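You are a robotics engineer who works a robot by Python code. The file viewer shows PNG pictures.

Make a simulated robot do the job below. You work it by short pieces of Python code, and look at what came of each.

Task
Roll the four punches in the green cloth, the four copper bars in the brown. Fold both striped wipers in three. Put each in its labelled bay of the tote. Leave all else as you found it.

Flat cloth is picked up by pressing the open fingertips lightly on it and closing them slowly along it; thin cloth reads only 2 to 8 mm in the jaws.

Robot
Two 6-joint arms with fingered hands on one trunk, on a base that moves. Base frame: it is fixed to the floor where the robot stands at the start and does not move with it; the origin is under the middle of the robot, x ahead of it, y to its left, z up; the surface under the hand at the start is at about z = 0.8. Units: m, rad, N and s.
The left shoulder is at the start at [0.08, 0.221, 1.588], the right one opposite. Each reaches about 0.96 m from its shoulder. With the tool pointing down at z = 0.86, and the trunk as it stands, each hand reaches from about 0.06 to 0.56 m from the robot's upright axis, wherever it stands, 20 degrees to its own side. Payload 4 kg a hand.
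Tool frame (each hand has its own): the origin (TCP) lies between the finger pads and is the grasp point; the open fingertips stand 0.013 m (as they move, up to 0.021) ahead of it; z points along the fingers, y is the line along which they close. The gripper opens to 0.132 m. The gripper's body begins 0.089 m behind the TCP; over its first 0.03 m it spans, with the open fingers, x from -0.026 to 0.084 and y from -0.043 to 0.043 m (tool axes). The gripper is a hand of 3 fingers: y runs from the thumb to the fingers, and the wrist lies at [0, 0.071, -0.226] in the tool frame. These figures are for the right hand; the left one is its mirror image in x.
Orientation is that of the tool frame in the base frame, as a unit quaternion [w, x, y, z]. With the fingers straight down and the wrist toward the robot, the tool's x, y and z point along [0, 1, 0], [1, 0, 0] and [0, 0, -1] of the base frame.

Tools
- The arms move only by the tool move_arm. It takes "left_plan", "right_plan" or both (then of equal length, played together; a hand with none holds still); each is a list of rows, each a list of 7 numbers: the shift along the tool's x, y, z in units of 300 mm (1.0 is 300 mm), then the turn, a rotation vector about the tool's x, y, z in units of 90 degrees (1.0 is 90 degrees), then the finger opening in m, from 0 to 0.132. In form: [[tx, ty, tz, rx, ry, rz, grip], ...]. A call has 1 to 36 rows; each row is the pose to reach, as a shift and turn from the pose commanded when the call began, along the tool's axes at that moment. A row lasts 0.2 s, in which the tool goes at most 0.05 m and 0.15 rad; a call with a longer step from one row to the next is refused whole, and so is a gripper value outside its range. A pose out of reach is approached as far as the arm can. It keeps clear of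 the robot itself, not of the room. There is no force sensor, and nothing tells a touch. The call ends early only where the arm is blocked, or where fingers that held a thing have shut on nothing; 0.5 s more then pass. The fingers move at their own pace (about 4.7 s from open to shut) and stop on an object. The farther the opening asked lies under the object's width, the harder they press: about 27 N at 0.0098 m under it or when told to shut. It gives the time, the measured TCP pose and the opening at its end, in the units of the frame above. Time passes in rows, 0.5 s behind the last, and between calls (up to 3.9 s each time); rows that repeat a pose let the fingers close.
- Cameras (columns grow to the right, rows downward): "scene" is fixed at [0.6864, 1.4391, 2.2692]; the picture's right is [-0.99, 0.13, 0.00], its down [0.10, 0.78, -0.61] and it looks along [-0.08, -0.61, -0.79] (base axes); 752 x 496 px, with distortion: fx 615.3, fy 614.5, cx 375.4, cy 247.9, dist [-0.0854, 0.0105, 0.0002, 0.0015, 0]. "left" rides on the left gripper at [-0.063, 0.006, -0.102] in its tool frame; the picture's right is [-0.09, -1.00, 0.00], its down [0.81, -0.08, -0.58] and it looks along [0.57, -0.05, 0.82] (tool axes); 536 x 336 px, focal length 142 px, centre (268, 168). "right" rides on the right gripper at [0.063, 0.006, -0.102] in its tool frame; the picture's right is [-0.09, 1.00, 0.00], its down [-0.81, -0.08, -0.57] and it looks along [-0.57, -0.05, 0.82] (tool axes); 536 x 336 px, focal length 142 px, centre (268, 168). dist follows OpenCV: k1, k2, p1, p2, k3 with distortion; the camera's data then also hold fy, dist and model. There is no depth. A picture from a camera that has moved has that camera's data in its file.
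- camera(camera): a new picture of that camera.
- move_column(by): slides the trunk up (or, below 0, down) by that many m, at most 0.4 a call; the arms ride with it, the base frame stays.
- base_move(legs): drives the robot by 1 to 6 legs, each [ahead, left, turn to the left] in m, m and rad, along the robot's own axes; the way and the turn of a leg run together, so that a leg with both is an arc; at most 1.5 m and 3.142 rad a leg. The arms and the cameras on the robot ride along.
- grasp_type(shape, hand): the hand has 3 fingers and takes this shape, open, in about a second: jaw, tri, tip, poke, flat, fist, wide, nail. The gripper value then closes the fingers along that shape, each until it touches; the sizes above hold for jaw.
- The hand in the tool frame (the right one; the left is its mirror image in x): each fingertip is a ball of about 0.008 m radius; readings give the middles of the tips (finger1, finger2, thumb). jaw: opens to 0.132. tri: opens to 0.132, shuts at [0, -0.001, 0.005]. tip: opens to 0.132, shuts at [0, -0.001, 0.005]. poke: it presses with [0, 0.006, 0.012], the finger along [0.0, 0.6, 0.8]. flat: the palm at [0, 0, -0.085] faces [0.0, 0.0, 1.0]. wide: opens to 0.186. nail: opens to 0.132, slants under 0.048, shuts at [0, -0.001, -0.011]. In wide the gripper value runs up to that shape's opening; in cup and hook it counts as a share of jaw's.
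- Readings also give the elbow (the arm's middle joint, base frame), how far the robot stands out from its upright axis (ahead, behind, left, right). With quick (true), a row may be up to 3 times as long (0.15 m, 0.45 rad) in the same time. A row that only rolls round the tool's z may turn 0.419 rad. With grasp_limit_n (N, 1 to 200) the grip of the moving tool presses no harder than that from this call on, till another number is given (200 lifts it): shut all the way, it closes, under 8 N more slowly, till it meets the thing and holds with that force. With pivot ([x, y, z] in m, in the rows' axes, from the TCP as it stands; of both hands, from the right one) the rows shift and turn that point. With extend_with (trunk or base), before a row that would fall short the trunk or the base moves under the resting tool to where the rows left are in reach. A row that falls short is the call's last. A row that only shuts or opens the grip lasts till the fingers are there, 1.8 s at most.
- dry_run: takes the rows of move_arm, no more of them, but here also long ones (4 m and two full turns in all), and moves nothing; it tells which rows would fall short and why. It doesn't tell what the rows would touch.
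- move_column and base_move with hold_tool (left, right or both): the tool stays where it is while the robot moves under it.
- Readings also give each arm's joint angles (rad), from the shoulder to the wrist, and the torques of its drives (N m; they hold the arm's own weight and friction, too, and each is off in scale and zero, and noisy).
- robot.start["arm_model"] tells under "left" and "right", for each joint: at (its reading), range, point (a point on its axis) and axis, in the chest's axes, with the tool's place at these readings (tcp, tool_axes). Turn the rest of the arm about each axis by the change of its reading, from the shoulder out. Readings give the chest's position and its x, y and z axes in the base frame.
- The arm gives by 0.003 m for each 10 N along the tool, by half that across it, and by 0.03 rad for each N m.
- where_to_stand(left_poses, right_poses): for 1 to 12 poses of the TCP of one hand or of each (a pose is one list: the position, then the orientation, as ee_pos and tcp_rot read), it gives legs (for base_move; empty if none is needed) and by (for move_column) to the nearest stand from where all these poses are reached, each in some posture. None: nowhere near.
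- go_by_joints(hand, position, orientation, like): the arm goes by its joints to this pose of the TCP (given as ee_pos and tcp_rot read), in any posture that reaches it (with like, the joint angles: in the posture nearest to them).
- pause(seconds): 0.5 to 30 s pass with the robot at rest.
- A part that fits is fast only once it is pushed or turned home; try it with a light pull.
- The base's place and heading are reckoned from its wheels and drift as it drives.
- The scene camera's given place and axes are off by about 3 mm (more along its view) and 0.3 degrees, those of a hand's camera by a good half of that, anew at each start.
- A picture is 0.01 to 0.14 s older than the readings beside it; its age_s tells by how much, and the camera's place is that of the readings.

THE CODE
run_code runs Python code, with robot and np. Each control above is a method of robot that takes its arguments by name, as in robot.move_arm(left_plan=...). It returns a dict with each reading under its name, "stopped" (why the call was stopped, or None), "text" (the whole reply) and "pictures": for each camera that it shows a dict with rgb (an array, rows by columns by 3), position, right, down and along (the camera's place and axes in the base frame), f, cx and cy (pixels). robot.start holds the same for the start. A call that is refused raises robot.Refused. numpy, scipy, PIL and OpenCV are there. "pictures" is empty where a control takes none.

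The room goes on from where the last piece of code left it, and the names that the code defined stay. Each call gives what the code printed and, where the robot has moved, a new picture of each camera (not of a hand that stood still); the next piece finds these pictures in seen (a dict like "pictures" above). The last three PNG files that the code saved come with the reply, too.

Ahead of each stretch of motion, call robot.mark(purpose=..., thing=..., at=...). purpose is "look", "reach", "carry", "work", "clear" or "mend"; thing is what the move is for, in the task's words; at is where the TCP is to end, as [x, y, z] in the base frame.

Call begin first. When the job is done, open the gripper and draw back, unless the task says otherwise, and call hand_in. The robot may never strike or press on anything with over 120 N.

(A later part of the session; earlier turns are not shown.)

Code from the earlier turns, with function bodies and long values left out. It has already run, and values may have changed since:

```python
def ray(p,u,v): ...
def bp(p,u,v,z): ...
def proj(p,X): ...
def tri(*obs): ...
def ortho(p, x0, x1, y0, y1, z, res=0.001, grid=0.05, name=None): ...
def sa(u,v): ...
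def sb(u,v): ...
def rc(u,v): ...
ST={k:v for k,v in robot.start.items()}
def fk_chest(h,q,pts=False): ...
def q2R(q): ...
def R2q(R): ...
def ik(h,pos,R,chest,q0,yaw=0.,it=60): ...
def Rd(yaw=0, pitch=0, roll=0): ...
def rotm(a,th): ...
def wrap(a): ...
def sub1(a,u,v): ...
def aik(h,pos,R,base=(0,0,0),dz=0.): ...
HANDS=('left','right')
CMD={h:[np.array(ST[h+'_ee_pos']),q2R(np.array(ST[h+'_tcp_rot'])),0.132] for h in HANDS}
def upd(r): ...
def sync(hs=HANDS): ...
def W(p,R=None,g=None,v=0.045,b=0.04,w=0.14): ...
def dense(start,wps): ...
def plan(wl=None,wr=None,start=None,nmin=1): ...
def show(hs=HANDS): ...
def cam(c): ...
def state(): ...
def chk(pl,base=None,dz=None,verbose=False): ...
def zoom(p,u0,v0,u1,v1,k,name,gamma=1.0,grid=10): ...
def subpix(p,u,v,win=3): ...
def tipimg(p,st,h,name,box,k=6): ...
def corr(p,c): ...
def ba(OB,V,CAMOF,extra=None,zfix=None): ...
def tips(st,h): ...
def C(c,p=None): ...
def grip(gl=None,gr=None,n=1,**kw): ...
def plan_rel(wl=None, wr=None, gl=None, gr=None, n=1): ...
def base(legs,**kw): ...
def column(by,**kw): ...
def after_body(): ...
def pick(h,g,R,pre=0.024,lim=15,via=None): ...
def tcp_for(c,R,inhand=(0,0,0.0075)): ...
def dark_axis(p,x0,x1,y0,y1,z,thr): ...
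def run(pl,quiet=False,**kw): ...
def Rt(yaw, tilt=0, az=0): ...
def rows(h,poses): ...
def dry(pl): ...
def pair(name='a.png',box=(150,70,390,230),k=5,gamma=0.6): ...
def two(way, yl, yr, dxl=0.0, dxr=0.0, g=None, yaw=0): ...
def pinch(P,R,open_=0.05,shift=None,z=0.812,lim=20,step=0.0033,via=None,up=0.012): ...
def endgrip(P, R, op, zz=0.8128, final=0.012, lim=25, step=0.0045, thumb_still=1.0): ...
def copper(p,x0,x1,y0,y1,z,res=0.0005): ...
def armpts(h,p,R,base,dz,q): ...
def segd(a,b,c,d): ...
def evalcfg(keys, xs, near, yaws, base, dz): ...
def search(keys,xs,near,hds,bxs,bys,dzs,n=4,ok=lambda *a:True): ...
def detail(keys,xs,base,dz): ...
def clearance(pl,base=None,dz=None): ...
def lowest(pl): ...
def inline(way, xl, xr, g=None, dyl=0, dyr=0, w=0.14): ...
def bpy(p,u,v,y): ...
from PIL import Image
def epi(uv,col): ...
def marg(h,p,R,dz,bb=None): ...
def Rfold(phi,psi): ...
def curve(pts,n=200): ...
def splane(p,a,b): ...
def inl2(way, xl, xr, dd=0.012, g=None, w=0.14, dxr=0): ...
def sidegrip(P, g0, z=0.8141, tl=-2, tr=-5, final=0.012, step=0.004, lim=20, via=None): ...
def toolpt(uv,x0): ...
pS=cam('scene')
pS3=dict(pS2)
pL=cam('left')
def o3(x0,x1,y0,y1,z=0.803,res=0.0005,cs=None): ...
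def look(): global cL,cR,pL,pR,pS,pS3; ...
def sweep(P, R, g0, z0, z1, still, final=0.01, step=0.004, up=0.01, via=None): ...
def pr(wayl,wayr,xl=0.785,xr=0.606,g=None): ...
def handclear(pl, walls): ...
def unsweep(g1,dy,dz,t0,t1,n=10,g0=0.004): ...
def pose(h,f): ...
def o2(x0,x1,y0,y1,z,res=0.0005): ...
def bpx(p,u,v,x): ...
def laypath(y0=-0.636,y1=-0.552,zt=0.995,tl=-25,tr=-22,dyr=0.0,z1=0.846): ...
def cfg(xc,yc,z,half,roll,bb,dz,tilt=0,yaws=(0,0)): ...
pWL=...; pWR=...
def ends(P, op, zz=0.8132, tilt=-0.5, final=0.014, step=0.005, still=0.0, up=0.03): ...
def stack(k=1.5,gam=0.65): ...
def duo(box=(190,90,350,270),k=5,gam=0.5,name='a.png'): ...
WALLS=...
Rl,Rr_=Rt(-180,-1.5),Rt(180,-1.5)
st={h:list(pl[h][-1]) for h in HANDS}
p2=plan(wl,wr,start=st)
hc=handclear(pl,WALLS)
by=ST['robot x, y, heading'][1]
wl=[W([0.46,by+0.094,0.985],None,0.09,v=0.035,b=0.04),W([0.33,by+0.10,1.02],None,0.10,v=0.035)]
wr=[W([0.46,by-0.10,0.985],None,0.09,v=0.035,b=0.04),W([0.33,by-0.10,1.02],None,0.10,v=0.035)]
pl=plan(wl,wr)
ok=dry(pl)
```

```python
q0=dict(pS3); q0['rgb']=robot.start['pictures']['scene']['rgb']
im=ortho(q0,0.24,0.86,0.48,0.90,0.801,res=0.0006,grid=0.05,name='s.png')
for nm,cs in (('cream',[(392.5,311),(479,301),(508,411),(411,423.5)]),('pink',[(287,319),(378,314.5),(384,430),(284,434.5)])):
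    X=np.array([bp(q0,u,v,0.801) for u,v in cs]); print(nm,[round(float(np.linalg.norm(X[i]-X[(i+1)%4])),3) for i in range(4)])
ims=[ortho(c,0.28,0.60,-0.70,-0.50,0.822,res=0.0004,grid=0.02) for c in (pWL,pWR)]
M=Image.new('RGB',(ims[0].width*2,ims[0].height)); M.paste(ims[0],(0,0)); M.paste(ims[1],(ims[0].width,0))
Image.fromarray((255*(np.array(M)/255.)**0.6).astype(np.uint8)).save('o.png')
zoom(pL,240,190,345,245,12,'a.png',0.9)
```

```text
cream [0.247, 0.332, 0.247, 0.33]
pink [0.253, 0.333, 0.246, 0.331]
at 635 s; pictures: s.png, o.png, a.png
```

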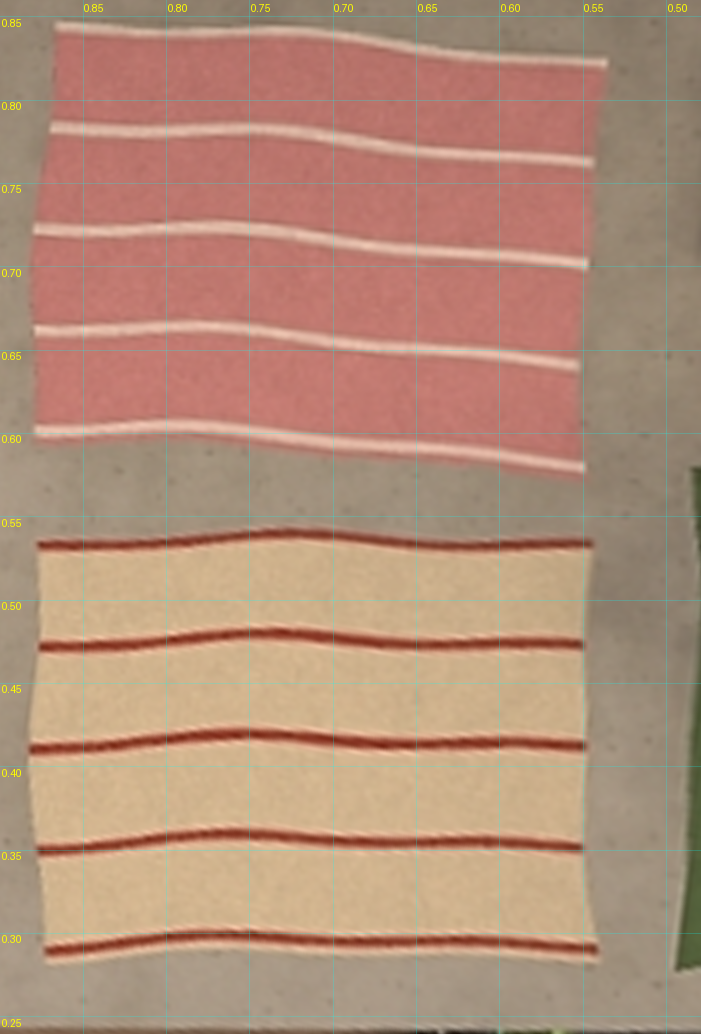

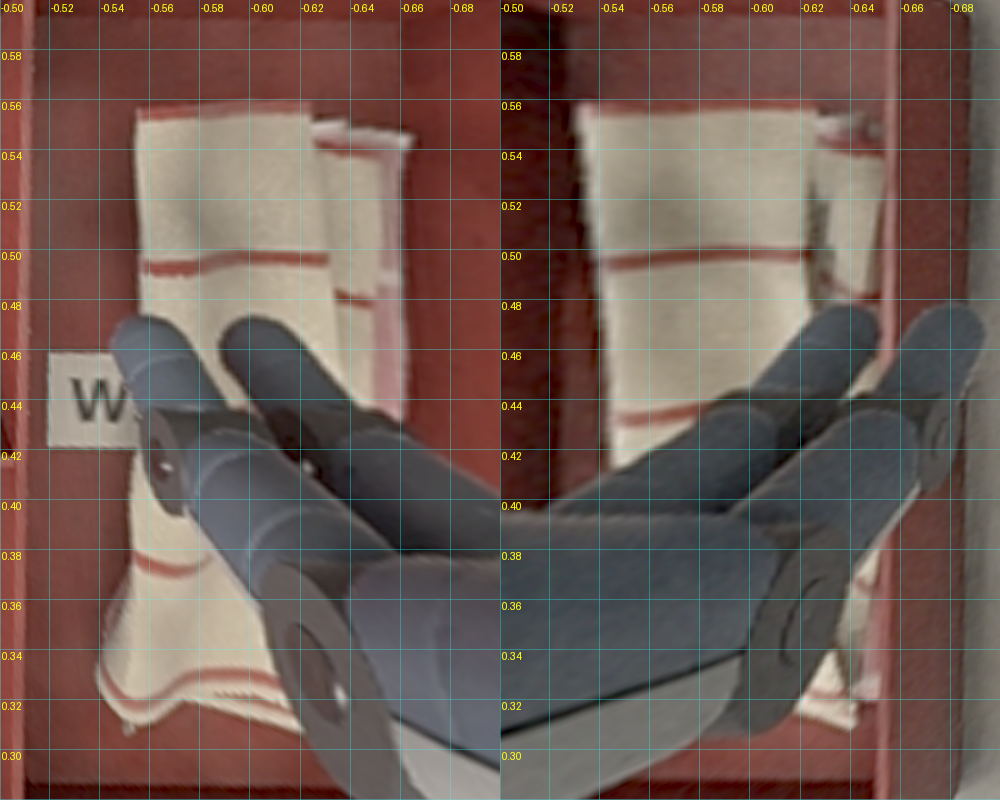

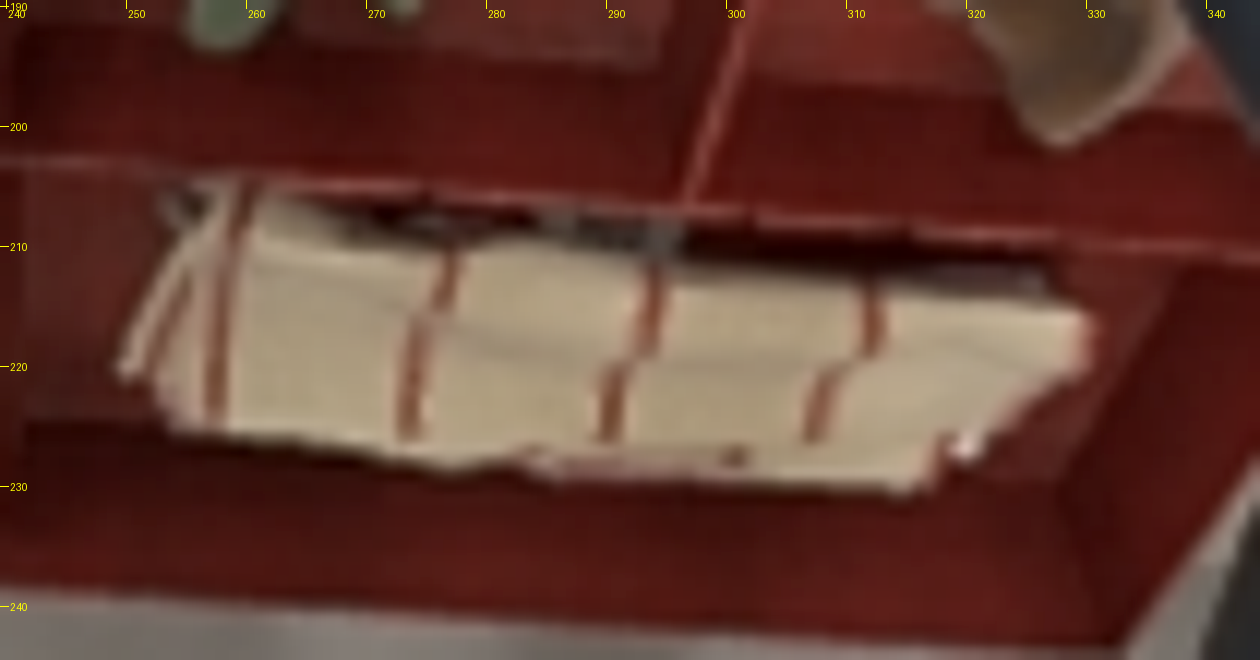

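Request:
hand_in()

```text
Handed in.
```

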